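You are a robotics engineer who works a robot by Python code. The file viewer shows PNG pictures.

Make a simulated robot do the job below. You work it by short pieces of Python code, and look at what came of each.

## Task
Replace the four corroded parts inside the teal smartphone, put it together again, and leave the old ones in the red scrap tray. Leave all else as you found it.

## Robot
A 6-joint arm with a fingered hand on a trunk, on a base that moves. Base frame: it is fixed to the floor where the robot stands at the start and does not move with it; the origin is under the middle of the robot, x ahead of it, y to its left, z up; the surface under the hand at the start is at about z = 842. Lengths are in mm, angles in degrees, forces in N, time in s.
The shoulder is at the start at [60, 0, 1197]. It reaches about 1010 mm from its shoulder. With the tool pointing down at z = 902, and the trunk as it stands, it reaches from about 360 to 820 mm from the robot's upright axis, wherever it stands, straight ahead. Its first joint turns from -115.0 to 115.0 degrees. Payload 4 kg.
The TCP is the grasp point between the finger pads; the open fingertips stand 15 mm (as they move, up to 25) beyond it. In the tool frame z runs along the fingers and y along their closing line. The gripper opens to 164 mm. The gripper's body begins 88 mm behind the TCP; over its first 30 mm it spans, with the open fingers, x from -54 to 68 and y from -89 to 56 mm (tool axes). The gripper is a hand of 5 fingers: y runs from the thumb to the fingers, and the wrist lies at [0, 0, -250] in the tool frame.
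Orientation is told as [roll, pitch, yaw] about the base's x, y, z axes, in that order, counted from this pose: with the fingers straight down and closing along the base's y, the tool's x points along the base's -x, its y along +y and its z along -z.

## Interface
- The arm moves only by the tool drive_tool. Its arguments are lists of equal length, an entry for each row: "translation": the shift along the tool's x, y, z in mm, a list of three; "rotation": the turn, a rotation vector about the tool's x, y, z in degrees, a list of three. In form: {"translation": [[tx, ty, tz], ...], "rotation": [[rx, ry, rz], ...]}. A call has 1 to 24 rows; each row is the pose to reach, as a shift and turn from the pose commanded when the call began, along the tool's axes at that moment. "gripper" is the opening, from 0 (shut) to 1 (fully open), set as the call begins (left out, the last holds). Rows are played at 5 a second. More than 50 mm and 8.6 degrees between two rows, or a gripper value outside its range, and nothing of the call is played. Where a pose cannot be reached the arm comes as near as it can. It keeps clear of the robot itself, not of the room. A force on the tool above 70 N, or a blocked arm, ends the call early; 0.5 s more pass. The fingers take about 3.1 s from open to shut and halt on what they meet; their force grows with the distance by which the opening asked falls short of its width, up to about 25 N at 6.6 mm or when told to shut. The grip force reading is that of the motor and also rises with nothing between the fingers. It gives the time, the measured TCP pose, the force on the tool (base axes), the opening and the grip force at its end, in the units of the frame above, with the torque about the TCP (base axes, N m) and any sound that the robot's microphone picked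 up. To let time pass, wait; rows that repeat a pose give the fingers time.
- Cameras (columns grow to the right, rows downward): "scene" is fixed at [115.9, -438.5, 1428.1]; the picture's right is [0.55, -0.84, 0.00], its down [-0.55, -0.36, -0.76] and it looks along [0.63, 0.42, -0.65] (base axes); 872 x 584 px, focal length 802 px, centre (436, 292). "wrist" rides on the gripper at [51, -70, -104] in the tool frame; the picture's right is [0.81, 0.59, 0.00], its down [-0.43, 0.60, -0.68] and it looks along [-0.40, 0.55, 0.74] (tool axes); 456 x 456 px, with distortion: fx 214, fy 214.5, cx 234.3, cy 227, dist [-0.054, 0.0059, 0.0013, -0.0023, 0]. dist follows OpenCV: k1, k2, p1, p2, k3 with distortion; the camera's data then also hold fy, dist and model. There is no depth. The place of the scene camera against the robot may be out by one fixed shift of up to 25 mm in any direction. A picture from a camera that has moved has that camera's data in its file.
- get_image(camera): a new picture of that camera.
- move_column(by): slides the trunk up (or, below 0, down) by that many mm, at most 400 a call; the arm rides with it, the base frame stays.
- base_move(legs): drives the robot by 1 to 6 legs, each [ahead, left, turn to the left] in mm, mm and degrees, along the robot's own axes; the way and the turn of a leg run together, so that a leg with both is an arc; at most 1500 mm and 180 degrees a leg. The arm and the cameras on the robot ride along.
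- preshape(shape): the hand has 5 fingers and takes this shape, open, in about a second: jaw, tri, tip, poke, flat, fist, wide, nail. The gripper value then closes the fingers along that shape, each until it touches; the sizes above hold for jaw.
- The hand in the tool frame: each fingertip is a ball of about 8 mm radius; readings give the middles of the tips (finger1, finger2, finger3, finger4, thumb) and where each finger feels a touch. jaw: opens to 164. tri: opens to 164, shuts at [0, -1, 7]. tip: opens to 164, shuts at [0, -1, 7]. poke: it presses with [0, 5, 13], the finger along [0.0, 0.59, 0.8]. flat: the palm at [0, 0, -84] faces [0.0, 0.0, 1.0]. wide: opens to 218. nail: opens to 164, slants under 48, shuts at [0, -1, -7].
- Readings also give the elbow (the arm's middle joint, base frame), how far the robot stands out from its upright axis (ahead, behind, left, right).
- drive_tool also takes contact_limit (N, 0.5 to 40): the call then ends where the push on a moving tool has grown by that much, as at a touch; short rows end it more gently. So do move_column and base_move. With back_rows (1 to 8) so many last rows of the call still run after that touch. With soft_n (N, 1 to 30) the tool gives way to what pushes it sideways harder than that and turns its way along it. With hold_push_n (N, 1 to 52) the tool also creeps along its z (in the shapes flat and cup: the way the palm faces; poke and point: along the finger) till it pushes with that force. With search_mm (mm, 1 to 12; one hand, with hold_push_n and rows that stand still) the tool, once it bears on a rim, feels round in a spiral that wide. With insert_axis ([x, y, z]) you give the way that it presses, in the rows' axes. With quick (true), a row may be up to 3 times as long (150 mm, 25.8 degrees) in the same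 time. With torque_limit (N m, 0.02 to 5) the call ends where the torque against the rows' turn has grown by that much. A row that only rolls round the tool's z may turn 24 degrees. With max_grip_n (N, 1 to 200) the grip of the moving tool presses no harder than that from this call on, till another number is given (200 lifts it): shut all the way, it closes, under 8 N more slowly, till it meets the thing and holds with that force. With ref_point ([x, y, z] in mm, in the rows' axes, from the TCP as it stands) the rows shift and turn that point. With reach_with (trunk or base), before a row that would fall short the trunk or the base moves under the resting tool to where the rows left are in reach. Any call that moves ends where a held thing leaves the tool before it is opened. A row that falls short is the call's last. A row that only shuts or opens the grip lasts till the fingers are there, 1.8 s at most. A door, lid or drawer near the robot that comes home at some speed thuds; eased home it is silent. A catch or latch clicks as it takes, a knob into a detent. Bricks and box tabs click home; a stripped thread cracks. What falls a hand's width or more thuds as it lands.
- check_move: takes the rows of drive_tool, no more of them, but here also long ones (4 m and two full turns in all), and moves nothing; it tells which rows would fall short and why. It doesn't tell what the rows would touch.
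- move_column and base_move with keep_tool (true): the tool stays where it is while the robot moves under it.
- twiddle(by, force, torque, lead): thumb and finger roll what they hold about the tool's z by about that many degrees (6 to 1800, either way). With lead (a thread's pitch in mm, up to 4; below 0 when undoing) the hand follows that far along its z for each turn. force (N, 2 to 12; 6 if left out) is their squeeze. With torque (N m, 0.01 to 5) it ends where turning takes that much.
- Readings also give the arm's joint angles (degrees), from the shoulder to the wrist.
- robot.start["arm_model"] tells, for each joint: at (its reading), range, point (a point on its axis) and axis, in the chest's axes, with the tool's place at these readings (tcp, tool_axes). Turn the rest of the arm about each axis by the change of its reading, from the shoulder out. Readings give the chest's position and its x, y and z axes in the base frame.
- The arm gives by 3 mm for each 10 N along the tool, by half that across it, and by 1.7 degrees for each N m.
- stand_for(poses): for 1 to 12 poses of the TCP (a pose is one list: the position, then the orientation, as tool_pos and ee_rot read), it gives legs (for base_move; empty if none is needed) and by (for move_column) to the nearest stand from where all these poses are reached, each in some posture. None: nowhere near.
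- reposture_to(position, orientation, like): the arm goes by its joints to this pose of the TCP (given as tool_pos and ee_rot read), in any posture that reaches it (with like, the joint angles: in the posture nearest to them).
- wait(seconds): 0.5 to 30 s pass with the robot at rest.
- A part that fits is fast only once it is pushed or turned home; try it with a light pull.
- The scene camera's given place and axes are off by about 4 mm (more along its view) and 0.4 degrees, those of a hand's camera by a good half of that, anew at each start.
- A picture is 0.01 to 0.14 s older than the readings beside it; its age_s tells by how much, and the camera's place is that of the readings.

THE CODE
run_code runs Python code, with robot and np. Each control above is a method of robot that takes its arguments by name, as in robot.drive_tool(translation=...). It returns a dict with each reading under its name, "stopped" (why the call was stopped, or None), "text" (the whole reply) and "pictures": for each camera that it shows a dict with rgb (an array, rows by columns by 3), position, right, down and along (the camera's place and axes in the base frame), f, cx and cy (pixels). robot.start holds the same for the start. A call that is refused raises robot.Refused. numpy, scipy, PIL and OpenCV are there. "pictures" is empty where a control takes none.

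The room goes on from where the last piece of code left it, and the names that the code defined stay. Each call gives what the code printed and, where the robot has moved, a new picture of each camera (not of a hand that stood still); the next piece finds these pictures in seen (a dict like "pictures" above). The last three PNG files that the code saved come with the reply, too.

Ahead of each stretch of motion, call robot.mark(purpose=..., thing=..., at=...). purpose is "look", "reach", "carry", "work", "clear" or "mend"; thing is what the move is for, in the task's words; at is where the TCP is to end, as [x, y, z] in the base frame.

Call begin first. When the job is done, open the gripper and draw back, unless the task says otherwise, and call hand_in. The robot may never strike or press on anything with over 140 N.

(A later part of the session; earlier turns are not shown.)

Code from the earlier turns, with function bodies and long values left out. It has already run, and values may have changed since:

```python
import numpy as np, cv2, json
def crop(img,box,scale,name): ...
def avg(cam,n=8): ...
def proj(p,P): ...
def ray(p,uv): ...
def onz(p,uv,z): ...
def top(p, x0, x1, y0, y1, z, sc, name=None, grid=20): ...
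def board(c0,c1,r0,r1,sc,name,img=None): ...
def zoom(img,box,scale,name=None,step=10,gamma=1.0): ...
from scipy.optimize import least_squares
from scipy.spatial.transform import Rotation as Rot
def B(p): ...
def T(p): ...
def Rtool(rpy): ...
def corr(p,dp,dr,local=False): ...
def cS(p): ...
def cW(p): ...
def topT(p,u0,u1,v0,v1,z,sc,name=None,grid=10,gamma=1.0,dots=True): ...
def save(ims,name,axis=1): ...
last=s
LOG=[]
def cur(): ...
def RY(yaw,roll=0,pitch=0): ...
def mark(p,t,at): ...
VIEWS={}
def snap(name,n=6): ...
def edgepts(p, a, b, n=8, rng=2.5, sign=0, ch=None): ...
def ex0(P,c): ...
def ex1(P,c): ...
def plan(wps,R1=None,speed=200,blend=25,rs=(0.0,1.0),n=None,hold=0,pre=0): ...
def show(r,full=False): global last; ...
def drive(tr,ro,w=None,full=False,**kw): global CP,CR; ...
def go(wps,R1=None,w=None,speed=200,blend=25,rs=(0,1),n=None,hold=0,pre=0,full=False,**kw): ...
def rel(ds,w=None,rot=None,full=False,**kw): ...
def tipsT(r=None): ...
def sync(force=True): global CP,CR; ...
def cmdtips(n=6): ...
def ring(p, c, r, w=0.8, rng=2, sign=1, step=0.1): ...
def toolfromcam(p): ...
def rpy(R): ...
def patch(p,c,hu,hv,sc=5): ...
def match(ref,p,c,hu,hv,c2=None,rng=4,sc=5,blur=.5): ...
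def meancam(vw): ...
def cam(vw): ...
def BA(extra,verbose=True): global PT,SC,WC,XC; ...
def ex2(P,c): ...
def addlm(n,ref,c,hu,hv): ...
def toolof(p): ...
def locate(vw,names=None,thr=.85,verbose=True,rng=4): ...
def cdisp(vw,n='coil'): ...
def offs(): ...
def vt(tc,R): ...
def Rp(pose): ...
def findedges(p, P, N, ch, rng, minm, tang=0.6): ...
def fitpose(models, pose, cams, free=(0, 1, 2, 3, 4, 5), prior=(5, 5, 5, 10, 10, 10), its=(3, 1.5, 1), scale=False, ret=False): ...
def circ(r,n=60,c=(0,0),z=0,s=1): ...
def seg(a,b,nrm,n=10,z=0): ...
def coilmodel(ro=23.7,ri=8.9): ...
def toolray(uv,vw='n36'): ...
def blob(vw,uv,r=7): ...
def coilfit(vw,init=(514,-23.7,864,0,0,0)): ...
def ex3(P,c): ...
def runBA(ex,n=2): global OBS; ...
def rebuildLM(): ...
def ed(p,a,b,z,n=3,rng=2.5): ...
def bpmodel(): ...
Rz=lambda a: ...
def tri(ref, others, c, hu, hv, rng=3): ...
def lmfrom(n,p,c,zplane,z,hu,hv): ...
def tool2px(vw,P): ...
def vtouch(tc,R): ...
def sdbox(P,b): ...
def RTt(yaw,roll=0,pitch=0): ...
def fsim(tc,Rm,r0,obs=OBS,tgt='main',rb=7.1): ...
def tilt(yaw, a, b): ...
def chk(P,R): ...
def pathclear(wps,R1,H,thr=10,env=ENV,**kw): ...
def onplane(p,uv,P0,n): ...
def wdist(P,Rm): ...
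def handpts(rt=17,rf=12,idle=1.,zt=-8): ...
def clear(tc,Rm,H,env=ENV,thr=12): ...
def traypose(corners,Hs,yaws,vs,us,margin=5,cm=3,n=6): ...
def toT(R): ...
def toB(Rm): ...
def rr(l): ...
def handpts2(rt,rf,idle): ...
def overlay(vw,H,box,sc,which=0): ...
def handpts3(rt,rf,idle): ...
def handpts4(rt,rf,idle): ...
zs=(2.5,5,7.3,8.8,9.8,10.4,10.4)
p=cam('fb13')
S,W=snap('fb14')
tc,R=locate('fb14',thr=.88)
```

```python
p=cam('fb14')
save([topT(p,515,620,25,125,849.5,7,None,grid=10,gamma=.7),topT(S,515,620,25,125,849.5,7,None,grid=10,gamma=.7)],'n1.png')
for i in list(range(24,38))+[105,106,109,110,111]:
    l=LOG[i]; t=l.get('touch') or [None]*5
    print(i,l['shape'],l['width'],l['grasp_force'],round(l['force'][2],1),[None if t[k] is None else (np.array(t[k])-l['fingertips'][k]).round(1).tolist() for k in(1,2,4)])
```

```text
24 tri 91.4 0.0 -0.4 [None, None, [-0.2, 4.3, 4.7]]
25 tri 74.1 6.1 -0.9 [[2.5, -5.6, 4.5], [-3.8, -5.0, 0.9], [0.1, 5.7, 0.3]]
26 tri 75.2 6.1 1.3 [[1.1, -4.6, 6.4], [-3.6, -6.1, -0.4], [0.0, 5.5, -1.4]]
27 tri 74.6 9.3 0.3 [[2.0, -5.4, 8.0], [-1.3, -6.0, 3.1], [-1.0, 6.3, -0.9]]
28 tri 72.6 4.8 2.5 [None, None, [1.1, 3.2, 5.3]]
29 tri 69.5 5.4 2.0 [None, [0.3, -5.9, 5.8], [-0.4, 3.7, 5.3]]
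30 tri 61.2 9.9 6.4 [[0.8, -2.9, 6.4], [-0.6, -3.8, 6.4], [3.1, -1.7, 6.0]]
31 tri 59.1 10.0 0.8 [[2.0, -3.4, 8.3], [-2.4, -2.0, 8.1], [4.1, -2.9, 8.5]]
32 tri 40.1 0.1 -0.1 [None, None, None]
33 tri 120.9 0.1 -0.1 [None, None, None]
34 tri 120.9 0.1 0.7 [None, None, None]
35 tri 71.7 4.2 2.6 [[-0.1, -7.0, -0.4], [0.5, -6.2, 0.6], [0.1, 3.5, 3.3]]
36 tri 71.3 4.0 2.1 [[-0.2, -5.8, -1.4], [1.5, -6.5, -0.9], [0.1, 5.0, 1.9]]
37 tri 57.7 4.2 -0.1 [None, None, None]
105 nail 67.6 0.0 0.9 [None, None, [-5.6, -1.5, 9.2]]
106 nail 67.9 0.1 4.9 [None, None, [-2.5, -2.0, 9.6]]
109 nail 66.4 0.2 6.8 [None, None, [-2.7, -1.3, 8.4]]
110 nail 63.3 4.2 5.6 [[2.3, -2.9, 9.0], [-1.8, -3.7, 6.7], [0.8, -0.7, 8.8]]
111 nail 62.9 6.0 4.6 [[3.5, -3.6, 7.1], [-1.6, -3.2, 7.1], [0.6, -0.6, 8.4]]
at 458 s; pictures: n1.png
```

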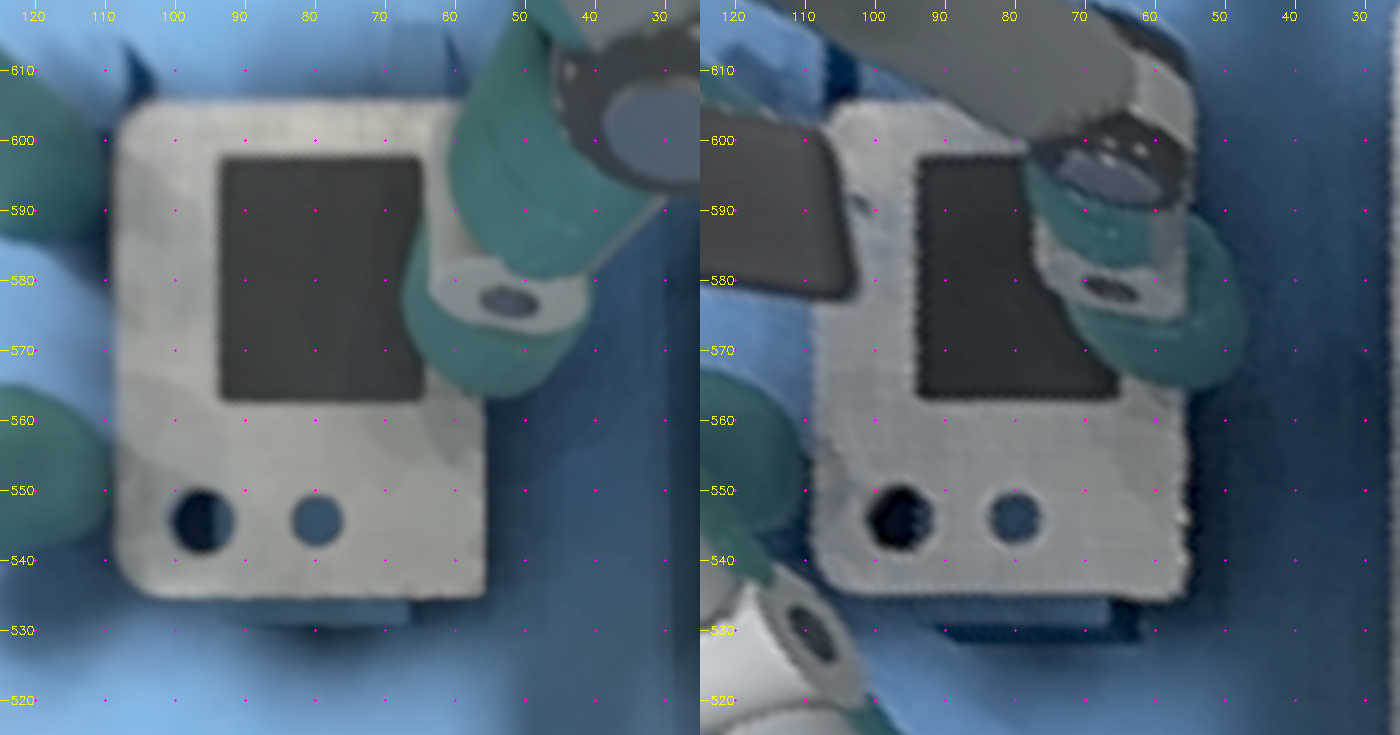

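```python
mark('mend','top bracket',(570.3,87.4,863.3))
r=rel([(0,.3,-.8),(0,.4,-1.6),(0,.4,-2.3),(0,.4,-2.9),(0,.4,-3.4),(0,.4,-3.4)],contact_limit=3.5,full=True)
S,W=snap('fb15'); tc,R=locate('fb15',thr=.88); print(vt(tc,R),vtouch(tc,R),offs(),rr(last))
p=cam('fb15')
save([topT(p,515,620,25,125,849.5,7,None,grid=10,gamma=.7),topT(S,515,620,25,125,849.5,7,None,grid=10,gamma=.7)],'n1.png')
```

```text
t 459.6 T [570.28  87.54 865.6 ] cmd [570.31  87.45 865.45] rot 0.0 -0.2 -0.15 F [-0.2  0.6  0.5] M [-0.03 -0.01 -0.01] w 44.2 g 0.1 stop stopped in row 4: the force on the tool changed by as much as was asked; the commanded pose now lies on the row's line, as far along as the tool got
    {'stopped in row 4': "the force on the tool changed by as much as was asked; the commanded pose now lies on the row's line, as far along as the tool got"}
    touch [None, None, None, None, [567.6, 54.9, 849.2]]
    tips [[111.5, -35.9, -9.6], [18.2, 23.7, 6.9], [-18.0, 24.4, 6.7], [-113.7, -36.8, -10.8], [0.2, -29.8, 6.8]] touch [None, None, None, None, [2.7, -32.6, 16.4]] joints [11.4, 41.7, 0.0, 105.5, 0.1, 32.4, -82.3]
fb15 tool [570.04  87.44 866.01] [ 0.2  -0.21 -0.11] corr [-0.17 -0.65  0.22 -0.07  0.02  0.09] [('padD', 0.98, [0.2, -0.2]), ('padG', 0.96, [-0.1, 0.2]), ('padH', 0.96, [-0.0, 0.6]), ('clampL3', 0.91, [0.2, -2.0]), ('batY', 0.88, [-0.3, 0.2])]
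[[458.4  51.7 875.1]
 [551.9 111.2 859.1]
 [588.1 111.8 859.5]
 [683.6  50.4 877.1]
 [569.8  57.7 859.1]] [None, None, None, None, [567.3, 54.9, 849.5]] [None, None, None, None, [2.5, -2.8, 9.6]] ([117, 30, 30, 120, 30], [-10, 7, 7, -11, 7])
at 460 s; pictures: scene, wrist, n1.png
```

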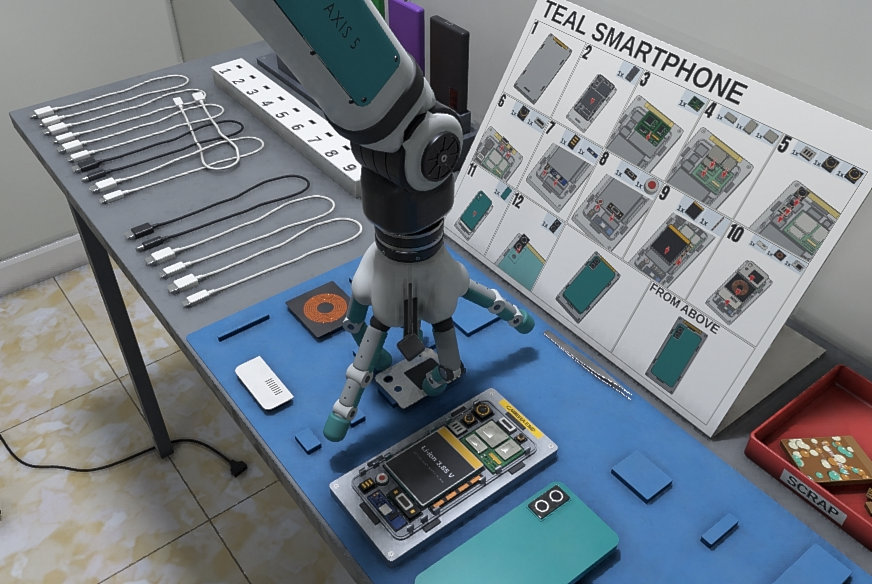

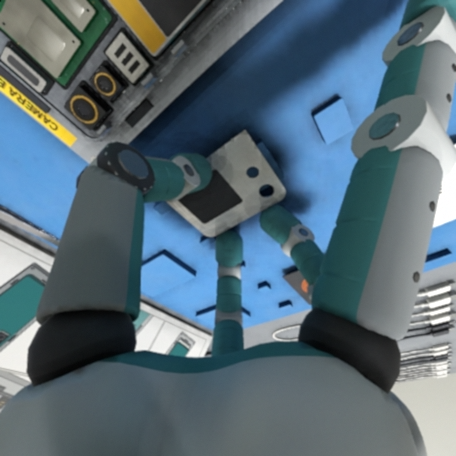

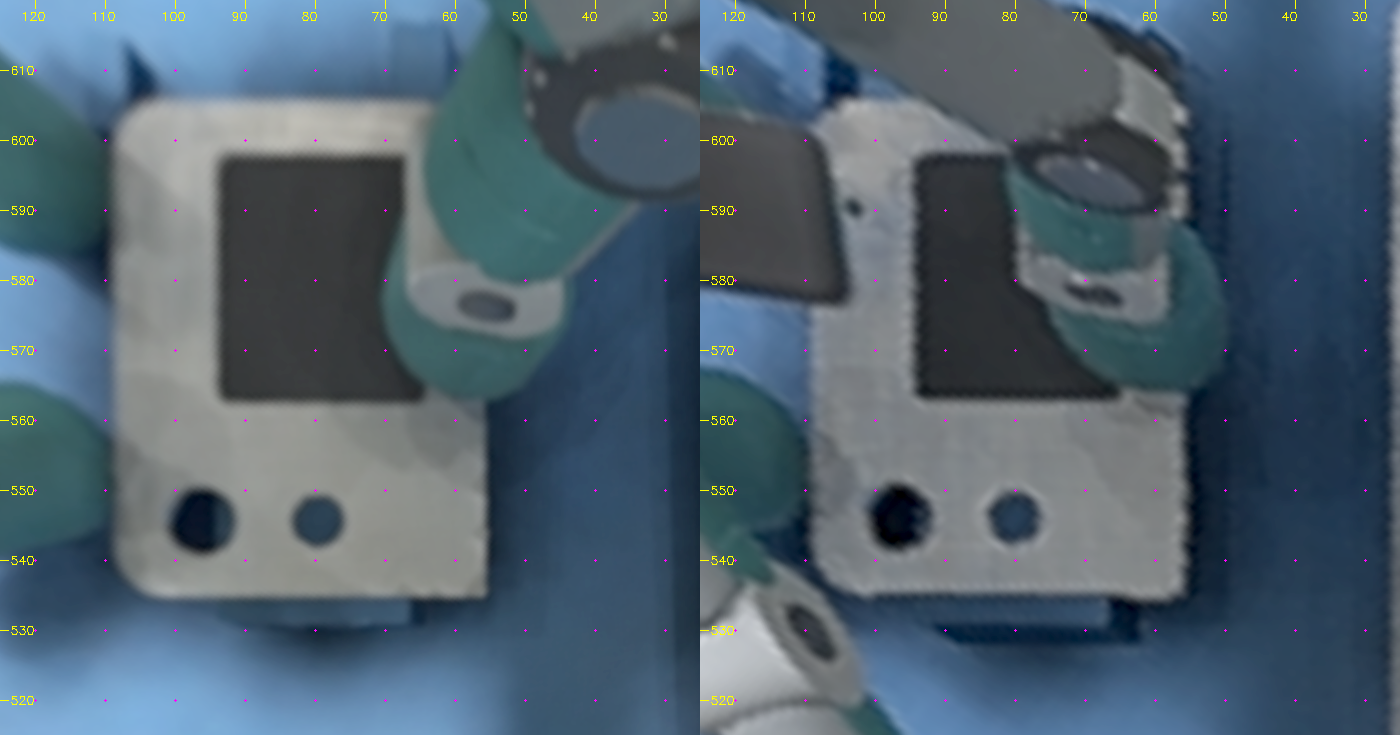

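```python
r=rel([(0,0,.8),(0,0,1),(0,0,.6),(0,0,-.3),(0,0,-1.2),(0,0,-2),(0,0,-2.6),(0,0,-2.6)],w=48,max_grip_n=200,full=True)
S,W=snap('fb16'); tc,R=locate('fb16',thr=.88); print(vt(tc,R),vtouch(tc,R),offs(),rr(last))
p=cam('fb16')
save([topT(p,515,620,25,125,849.5,7,None,grid=10,gamma=.7),topT(S,515,620,25,125,849.5,7,None,grid=10,gamma=.7)],'n1.png')
```

```text
t 461.4 T [570.85  87.1  863.7 ] cmd [570.31  87.45 862.85] rot 0.0 -0.3 -0.15 F [-0.   0.1  1.3] M [-0.02  0.03 -0.01] w 47.9 g 0.0 stop None
    touch [None, None, None, None, [570.4, 55.8, 849.7]]
    tips [[111.5, -35.9, -9.6], [19.2, 26.0, 6.6], [-19.2, 25.9, 6.0], [-113.7, -36.8, -10.8], [-0.1, -32.2, 6.9]] touch [None, None, None, None, [0.4, -31.3, 14.0]] joints [11.5, 42.0, 0.0, 105.4, 0.0, 32.2, -82.4]
fb16 tool [570.52  86.7  863.99] [ 0.16 -0.19 -0.16] corr [ 0.09 -0.32  0.42 -0.12  0.03  0.06] [('padD', 0.98, [0.2, -0.1]), ('padG', 0.96, [-0.1, 0.2]), ('padH', 0.96, [-0.0, 0.6]), ('clampL3', 0.92, [0.4, -1.9]), ('batY', 0.88, [-0.4, 0.2])]
[[458.9  51.1 873.1]
 [551.4 112.8 857.4]
 [589.8 112.6 858.1]
 [684.1  49.5 875.1]
 [570.5  54.5 857. ]] [None, None, None, None, [570.1, 55.4, 849.9]] [None, None, None, None, [0.5, 0.9, 7.1]] ([117, 32, 32, 120, 32], [-10, 7, 6, -11, 7])
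at 461 s; pictures: scene, wrist, n1.png
```

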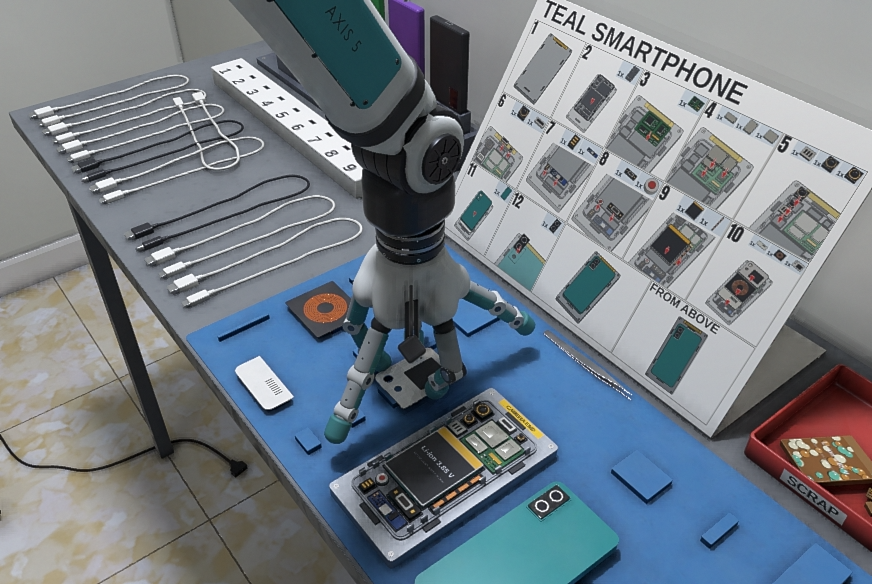

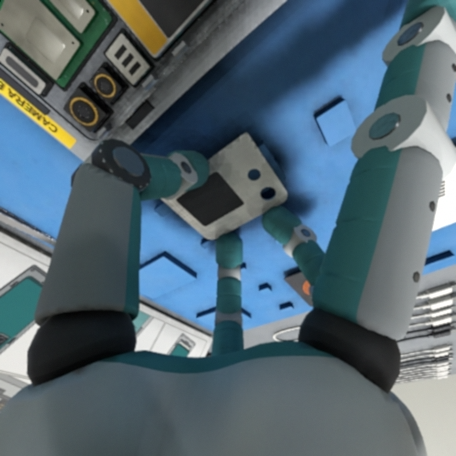

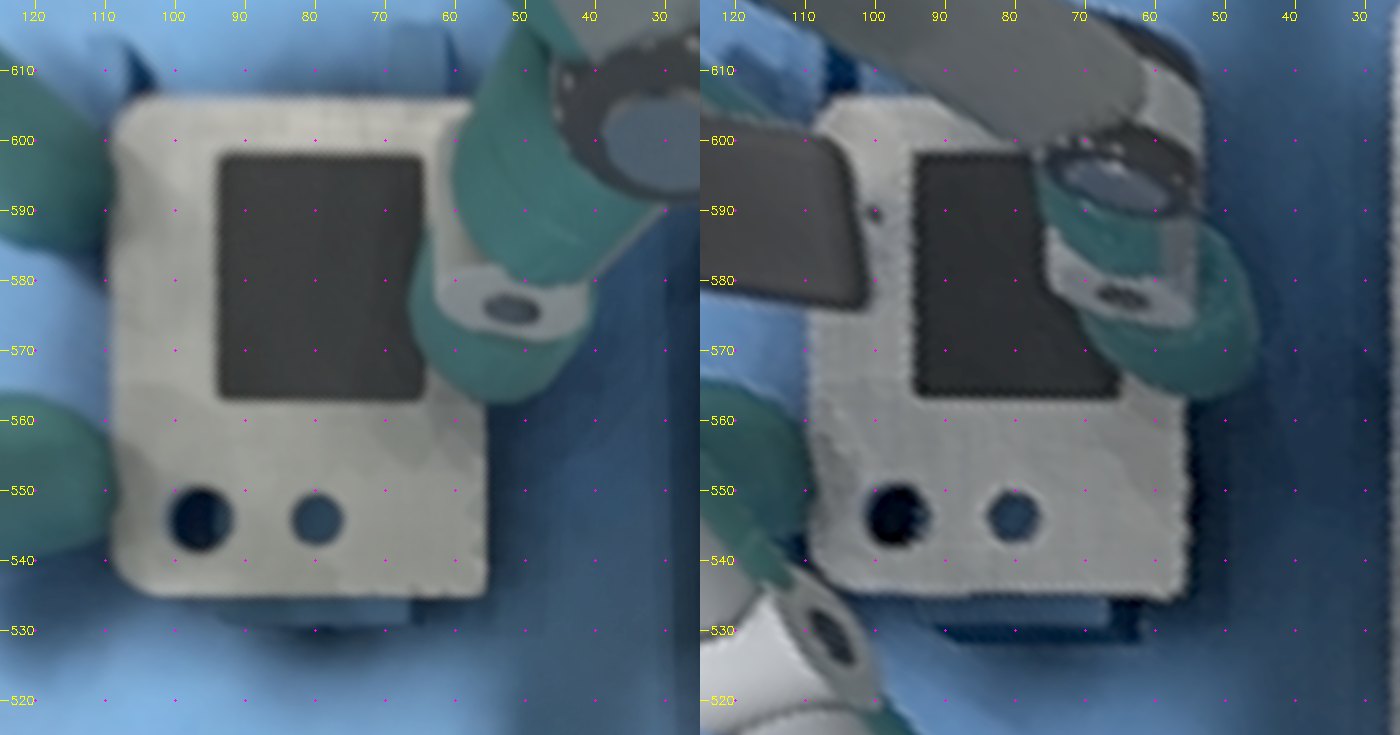

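```python
r=rel([(0,0,-.5),(0,0,-.9),(0,0,-.9),(0,0,-.9),(0,0,-.9),(0,0,-.9)],w=36,max_grip_n=3.5,full=True)
S,W=snap('fb17'); tc,R=locate('fb17',thr=.88); print(vt(tc,R),vtouch(tc,R),offs(),rr(last))
p=cam('fb17')
save([topT(p,515,620,25,125,849.5,7,None,grid=10,gamma=.7),topT(S,515,620,25,125,849.5,7,None,grid=10,gamma=.7)],'n1.png')
```

```text
t 462.9 T [571.01  87.26 863.6 ] cmd [570.31  87.45 861.95] rot -0.1 -0.2 -0.15 F [0.9 0.4 4.5] M [-0.08  0.01  0.03] w 43.5 g 3.3 stop None
    {'mean force': [0.39, -0.22, 4.8]}
    touch [None, [553.5, 107.9, 848.9], [590.7, 108.6, 849.9], None, [573.1, 56.8, 848.8]]
    tips [[101.5, -33.2, -0.1], [16.9, 24.5, 8.2], [-16.8, 23.8, 7.1], [-102.5, -32.1, -3.1], [-0.1, -28.4, 6.8]] touch [None, [17.6, 20.6, 14.6], [-19.6, 21.4, 13.7], None, [-2.1, -30.4, 14.9]] joints [11.5, 42.1, 0.0, 105.3, -0.1, 32.2, -82.2]
fb17 tool [569.94  86.45 864.61] [ 0.07 -0.18 -0.24] corr [-0.89 -0.31  1.05 -0.08 -0.05  0.18] [('padD', 0.99, [0.4, 0.1]), ('padG', 0.97, [-0.3, 0.0]), ('padH', 0.96, [-0.2, 0.6]), ('clampL3', 0.91, [0.0, -0.3])]
[[468.3  53.7 864.3]
 [553.2 111.  856.4]
 [586.9 110.2 857.6]
 [672.3  53.9 868. ]
 [569.9  58.1 857.8]] [None, [552.5, 107.1, 850.0], [589.7, 107.8, 851.0], None, [572.0, 56.1, 849.7]] [None, [0.7, -3.9, 6.4], [-2.8, -2.4, 6.6], None, [-2.0, -2.0, 8.1]] ([107, 30, 29, 107, 28], [0, 8, 7, -3, 7])
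at 463 s; pictures: scene, wrist, n1.png
```

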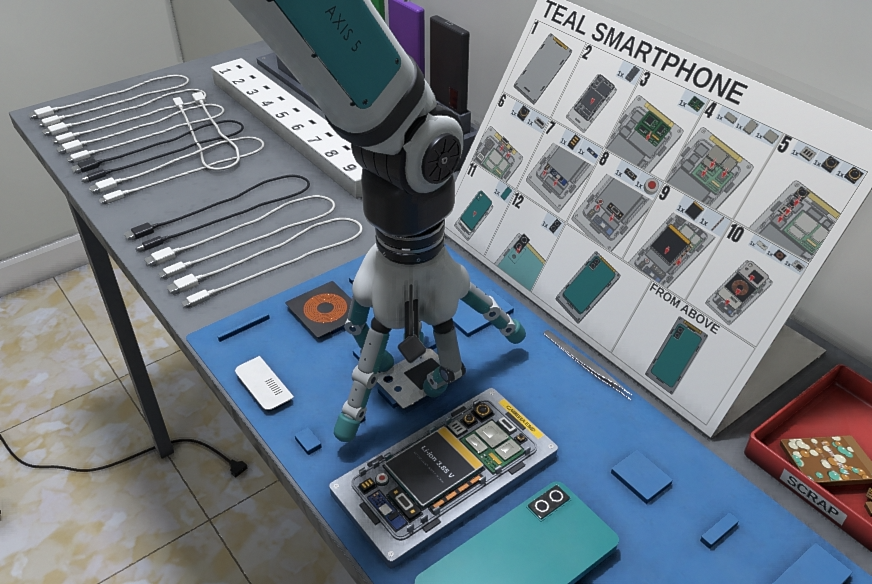

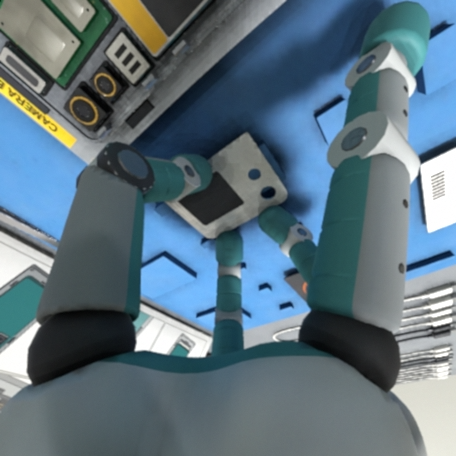

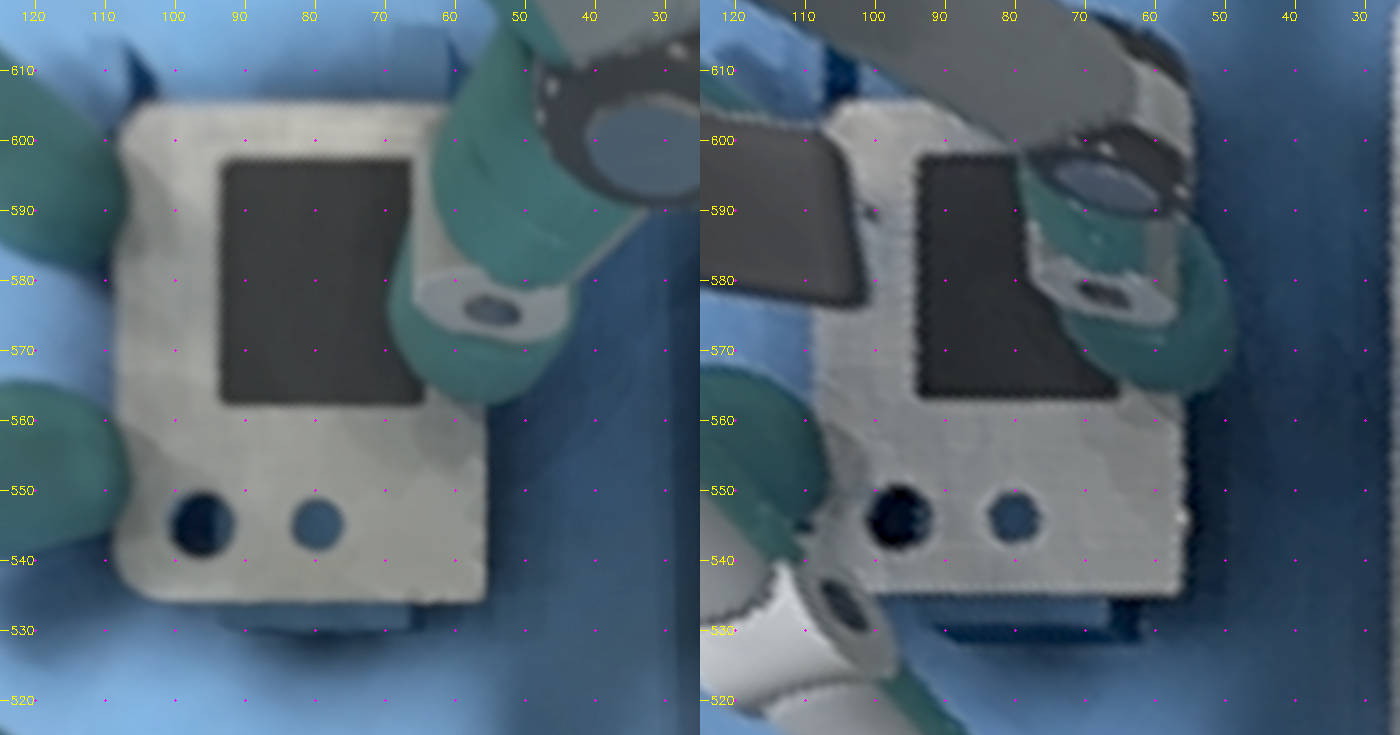

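```python
mark('carry','top bracket',(577,-24,880))
r=rel([(0,0,.7),(0,0,1.5),(0,0,2.4),(0,0,3.6),(0,0,5),(0,0,6.5)],full=True)
S,W=snap('fb18'); tc,R=locate('fb18',thr=.88); print(vt(tc,R),vtouch(tc,R),offs(),rr(last))
save([zoom(VIEWS[k][1]['rgb'],(140,120,320,280),4,step=10,gamma=.7) for k in('fb17','fb18')],'n2.png')
```

```text
t 464.4 T [570.75  88.02 869.  ] cmd [570.31  87.45 868.45] rot 0.0 -0.3 -0.25 F [-0.1  0.2  0.3] M [-0.   -0.02  0.  ] w 43.2 g 3.6 stop None
    touch [None, [552.0, 109.5, 854.6], [590.9, 108.4, 854.6], None, [573.7, 58.2, 853.8]]
    tips [[101.5, -33.2, -0.1], [16.9, 24.5, 8.2], [-16.8, 23.8, 7.1], [-101.7, -32.7, -2.3], [-0.1, -28.4, 6.8]] touch [None, [18.9, 21.4, 14.3], [-20.0, 20.5, 14.5], None, [-3.0, -29.8, 15.2]] joints [11.5, 41.4, 0.0, 105.5, 0.1, 32.7, -82.4]
fb18 tool [570.6   87.58 869.07] [ 0.17 -0.18 -0.13] corr [-0.16 -0.87  0.1  -0.06  0.01  0.13] [('padD', 0.98, [0.1, -0.3]), ('padG', 0.95, [-0.1, 0.3]), ('padH', 0.97, [-0.0, 0.6]), ('clampL3', 0.92, [0.3, -2.1]), ('batY', 0.89, [-0.3, 0.2])]
[[469.   54.6 868.8]
 [553.8 112.1 860.9]
 [587.5 111.4 862.1]
 [672.2  54.6 871.6]
 [570.7  59.2 862.2]] [None, [551.8, 109.1, 854.8], [590.7, 108.1, 854.7], None, [573.6, 57.8, 853.8]] [None, [2.0, -3.1, 6.1], [-3.2, -3.3, 7.4], None, [-2.9, -1.4, 8.4]] ([107, 30, 29, 107, 28], [0, 8, 7, -2, 7])
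at 464 s; pictures: scene, wrist, n2.png
```

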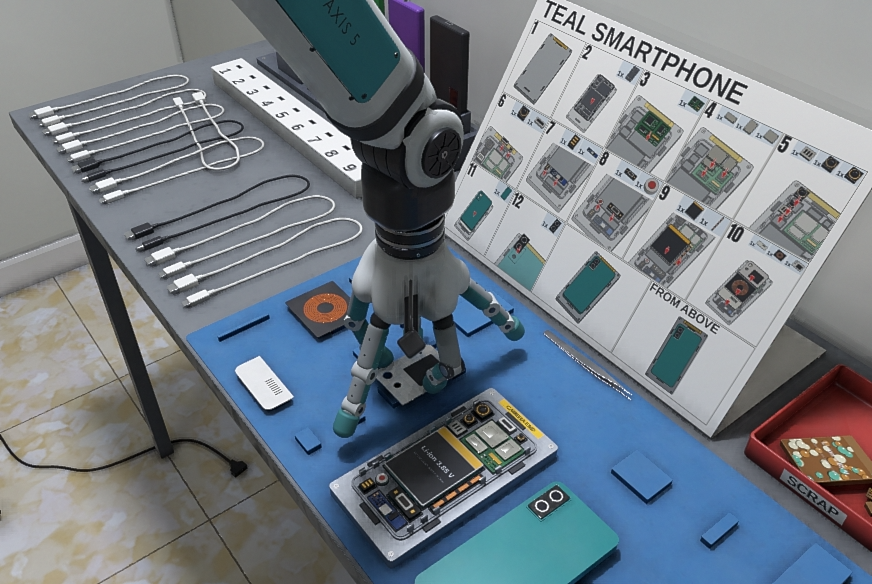

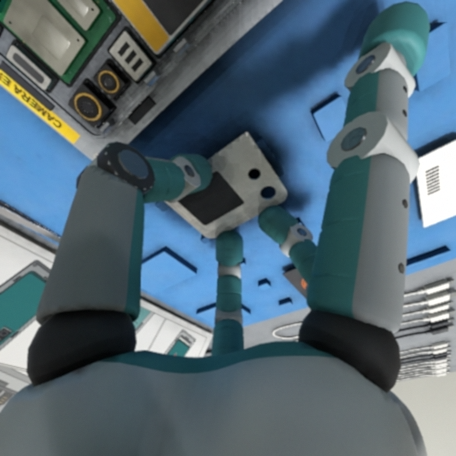

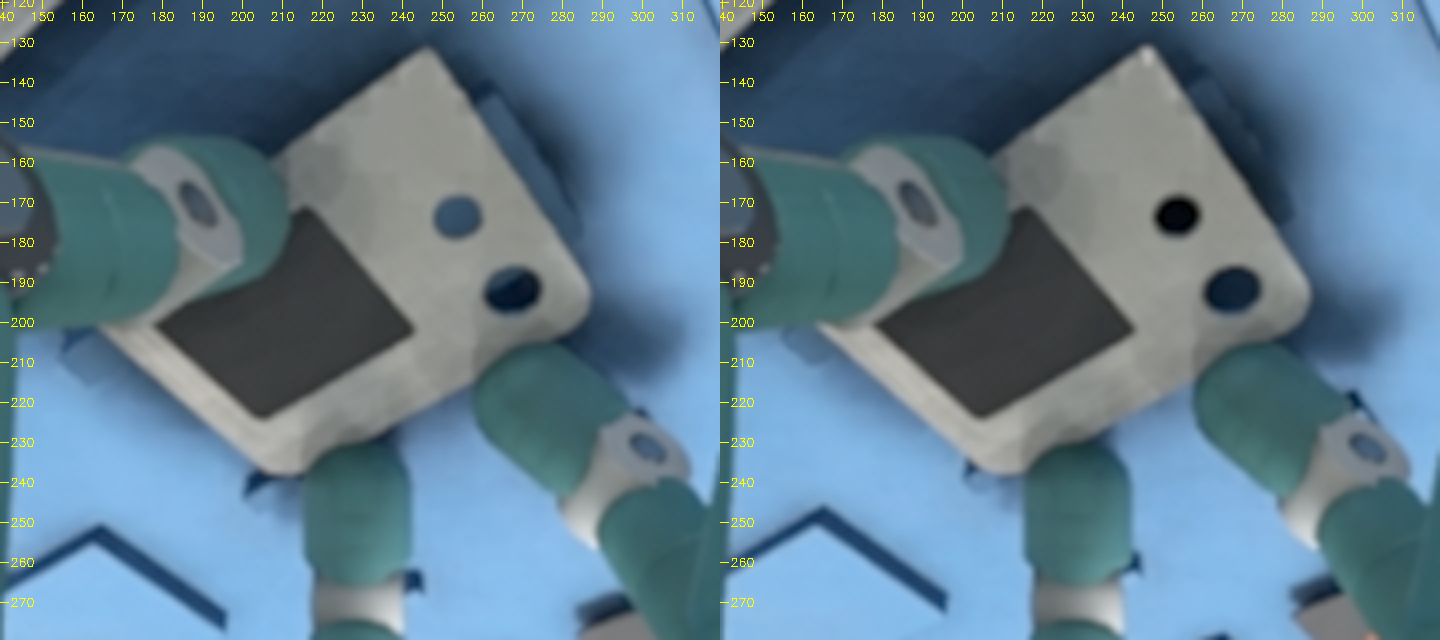

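```python
wps=[(570.4,87,891),(576.5,-15,892),(577.15,-24.2,886)]
R1=RY(-90,0,0)
go(wps,R1,speed=150,blend=[18,8],rs=(.04,.93),full=True)
S,W=snap('fb19'); tc,R=locate('fb19',['liion','v385','batY','scrFL','flex2','spkS','earS','vibS','clampL3'],thr=.75); print(vt(tc,R),vtouch(tc,R),offs(),rr(last))
p=cam('fb19'); z=tc[2]-14.3
save([topT(p,530,620,-72,22,z,7,None,grid=10,gamma=.8),topT(S,530,620,-72,22,z,7,None,grid=10,gamma=.8)],'n1.png')
save([zoom(VIEWS[k][1]['rgb'],(140,120,320,280),4,step=10,gamma=.7) for k in('fb18','fb19')],'n2.png')
```

```text
t 467.1 T [573.05  28.65 892.3 ] cmd [573.04  28.72 891.73] rot 0.3 -0.2 -54.85 F [ 0.1 -0.5  1.9] M [0.   0.02 0.01] w 36.9 g 3.4 stop stopped in row 12: the held thing left the tool; the commanded pose is now the measured one
    {'stopped in row 12': 'the held thing left the tool; the commanded pose is now the measured one'}
    tips [[109.0, -35.3, -8.0], [13.4, 19.7, 5.4], [-15.8, 19.8, 5.3], [-108.2, -35.0, -7.3], [0.0, -25.7, 6.1]] touch None joints [18.1, 38.3, 0.0, 106.6, 0.3, 34.7, -34.5]
fb19 tool [573.13  28.38 891.87] [  0.33   0.04 -54.97] corr [-0.12 -0.06 -0.42 -0.   -0.05  0.19] [('liion', 0.91, [-0.1, 0.0]), ('v385', 0.96, [-0.2, 0.1]), ('batY', 0.92, [0.1, 0.4]), ('flex2', 0.95, [0.5, -0.3]), ('earS', 0.92, [-0.5, -0.1])]
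[[481.6  97.3 899.7]
 [581.6  50.7 886.6]
 [598.4  26.8 886.7]
 [606.5 -80.3 898.9]
 [552.1  13.7 885.6]] [] [None, None, None, None, None] ([115, 24, 25, 114, 26], [-8, 5, 5, -7, 6])
at 467 s; pictures: scene, wrist, n1.png, n2.png
```

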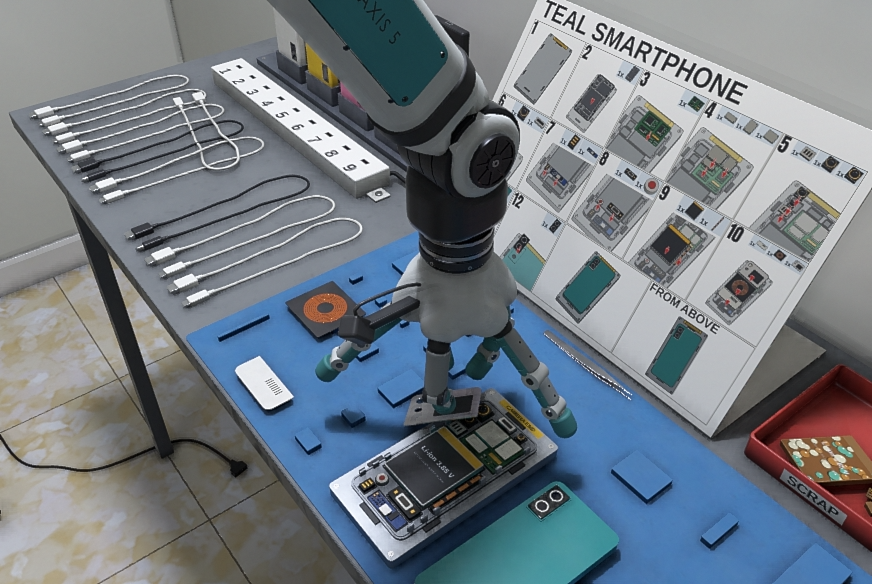

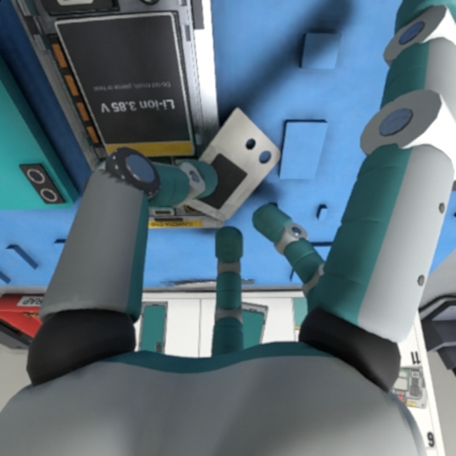

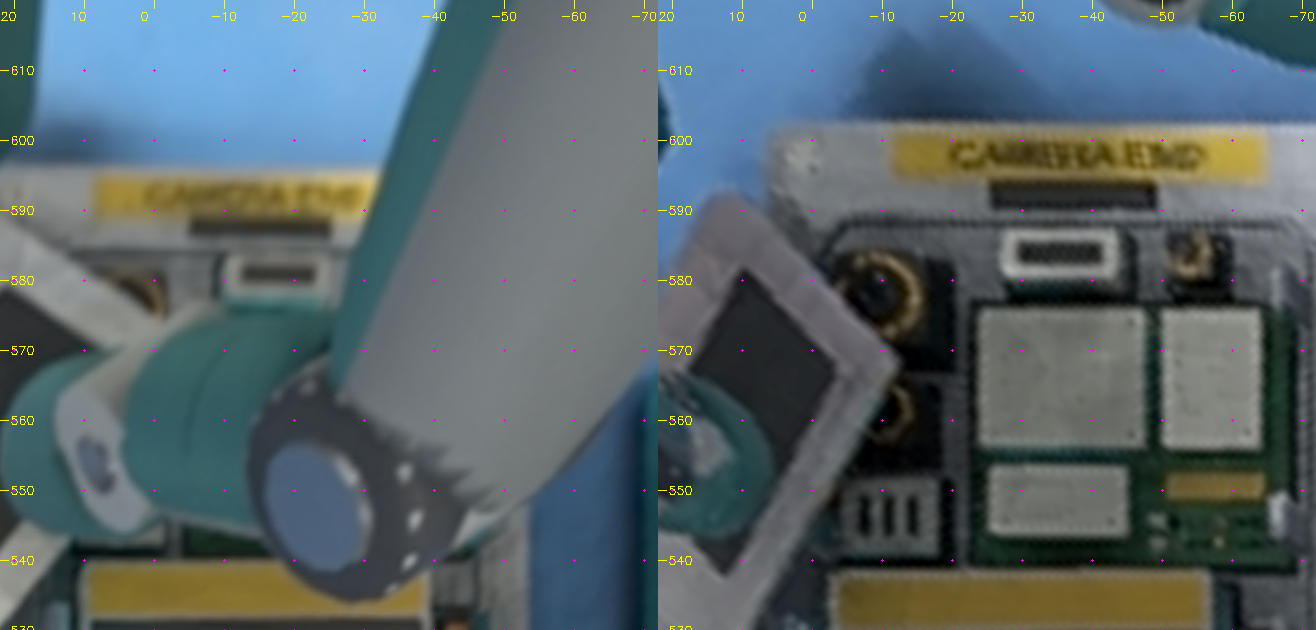

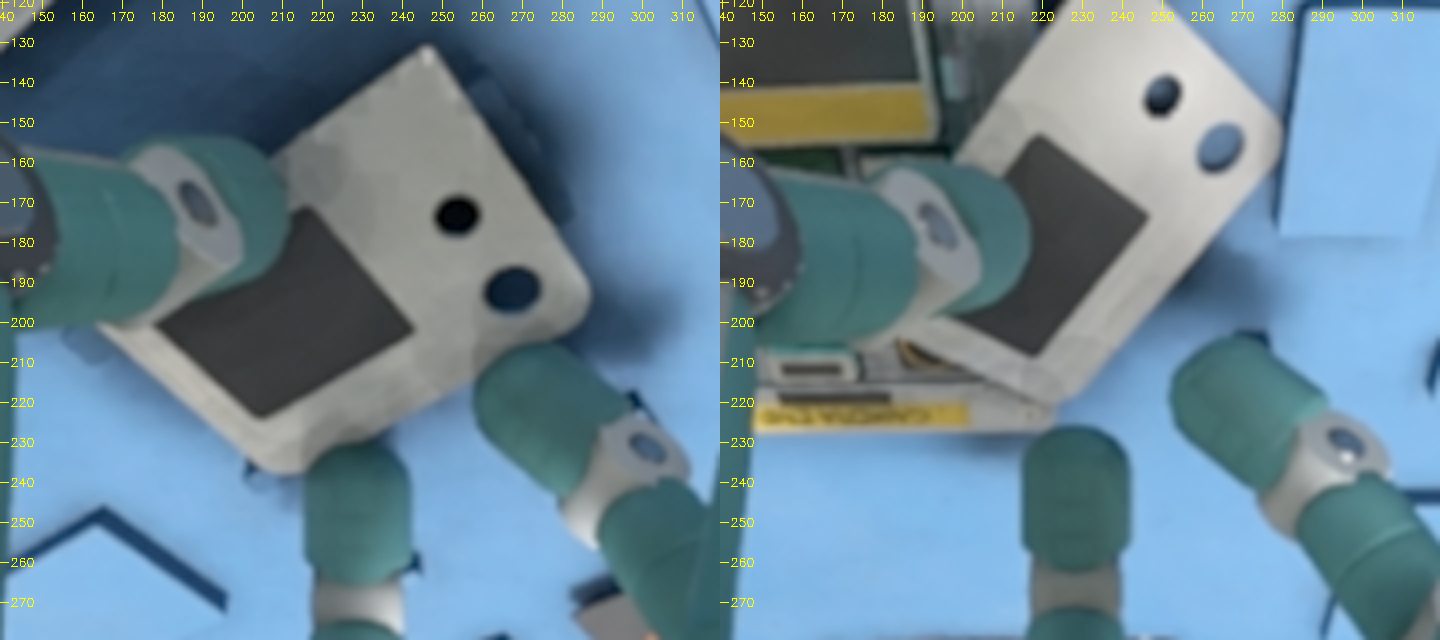

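```python
zoom(W['rgb'],(175,95,300,235),7,'n1.png',gamma=.8)
zoom(S['rgb'],(390,375,500,440),10,'n2.png',gamma=.7)
```

```text
at 467 s; pictures: n1.png, n2.png
```

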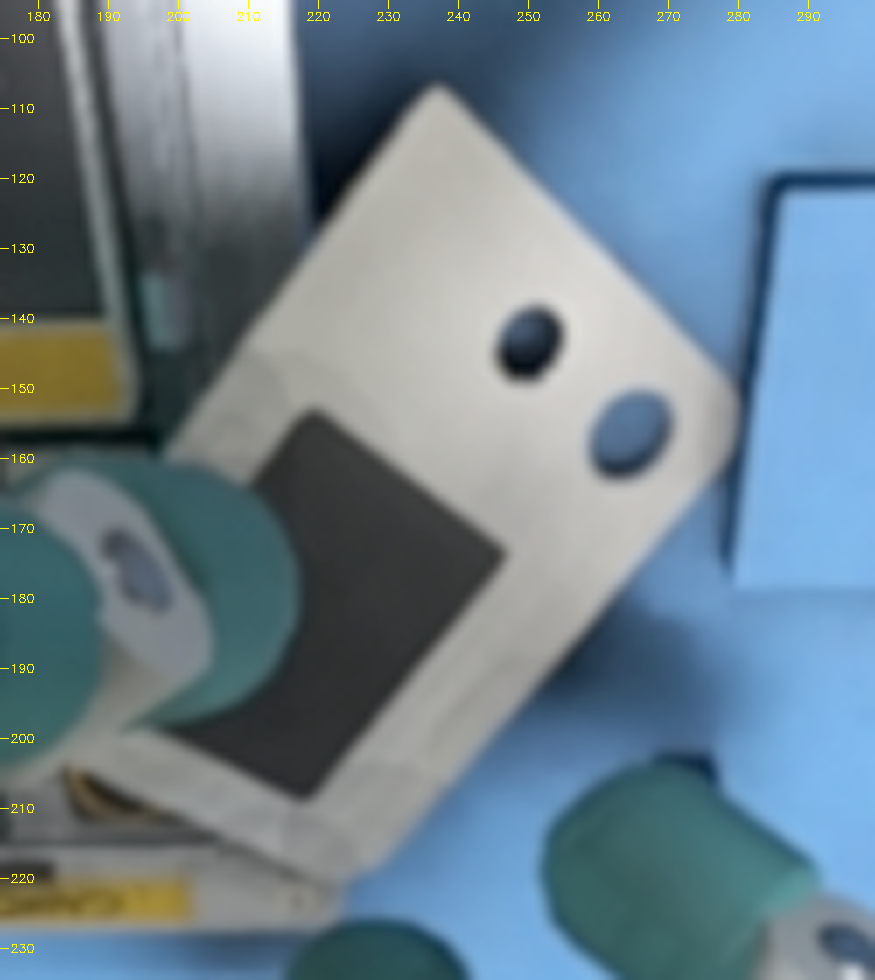

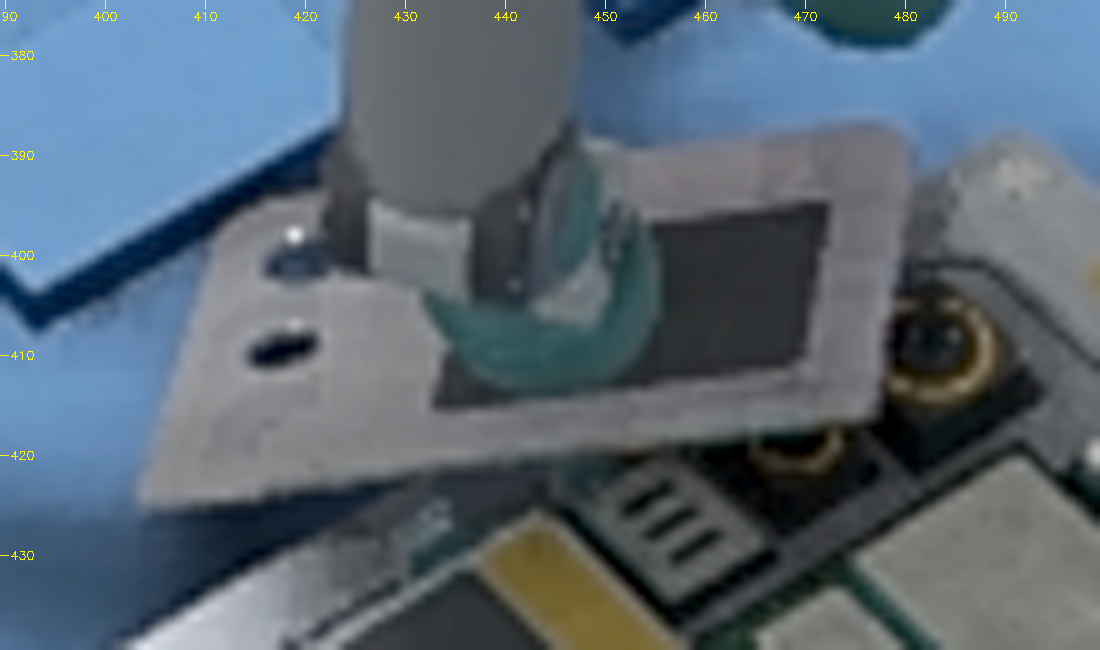

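```python
BK=dict(NL=(-26.15,35.1),NR=(-26.15,-35.1),h1=(14.25,24.9),h2=(-2.15,24.95),sNL=(-17.5,7.8),sFL=(11.7,7.8),sFR=(11.7,-27.5),sNR=(-17.5,-27.5),FL=(26.15,35.1),FR=(26.15,-35.1))
def fitbk(obs,x0,M=BK):
    def res(x):
        Rm=Rot.from_rotvec(x[3:],degrees=True).as_matrix()
        return np.concatenate([proj(c,B(x[:3]+Rm@np.r_[M[k],0]))-uv for c,k,uv in obs])
    o=least_squares(res,x0); x=o.x; Rm=Rot.from_rotvec(x[3:],degrees=True).as_matrix()
    print('pose',x.round(1),'rms',np.sqrt((o.fun**2).mean()).round(2),'normal',Rm[:,2].round(3),'u-axis',Rm[:,0].round(3),'v-axis',Rm[:,1].round(3))
    for k in M: print(k,(x[:3]+Rm@np.r_[M[k],0]).round(1),end='; ')
    return x,Rm
p=cam('fb19')
obs=[(p,'NL',(237,106)),(p,'h1',(264.5,156.7)),(p,'h2',(250,143.7)),(p,'sNL',(219.3,152.4)),(p,'sFL',(247.5,173.5)),(p,'sFR',(218,209.5)),
     (S,'NL',(403,425.2)),(S,'NR',(477.3,416.2)),(S,'h2',(417.7,409.4)),(S,'h1',(419.3,400.6)),(S,'sNL',(432.6,415.3)),(S,'sFR',(472.5,394.7)),(S,'sNR',(469.8,411))]
xb,Rb=fitbk(obs,np.array([555,30,857,-20,0,50.]))
```

```text
pose [563.3  29.7 858.4 -21.1   9.5  45.4] rms 0.44 normal [0.008 0.383 0.924] u-axis [ 0.693  0.664 -0.281] v-axis [-0.721  0.642 -0.26 ]
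NL [519.9  34.9 856.6]; NR [570.5 -10.2 874.9]; h1 [555.3  55.1 847.9]; h2 [543.9  44.3 852.5]; sNL [545.6  23.1 861.3]; sFL [565.8  42.5 853.1]; sFR [591.3  19.8 862.3]; sNR [571.    0.4 870.5]; FL [556.2  69.6 841.9]; FR [606.8  24.5 860.2];
at 467 s; pictures: none, as the robot has not moved
```

```python
ims=[]
for vw,box in [('fb0',(60,20,200,140)),('fb7',(90,30,230,150)),('nc9',(130,70,270,190))]:
    ims.append(zoom(VIEWS[vw][1]['rgb'],box,4,step=10,gamma=.55))
save(ims,'n1.png')
ims=[]
for vw,box in [('nc7',(0,80,140,200)),('nsp6',(230,110,370,230)),('nb8',(170,60,310,180))]:
    ims.append(zoom(VIEWS[vw][1]['rgb'],box,4,step=10,gamma=.55))
save(ims,'n2.png')
zoom(VIEWS['nc0'][0]['rgb'],(350,390,550,550),7,'n3.png',gamma=.8)
```

```text
at 467 s; pictures: n1.png, n2.png, n3.png
```

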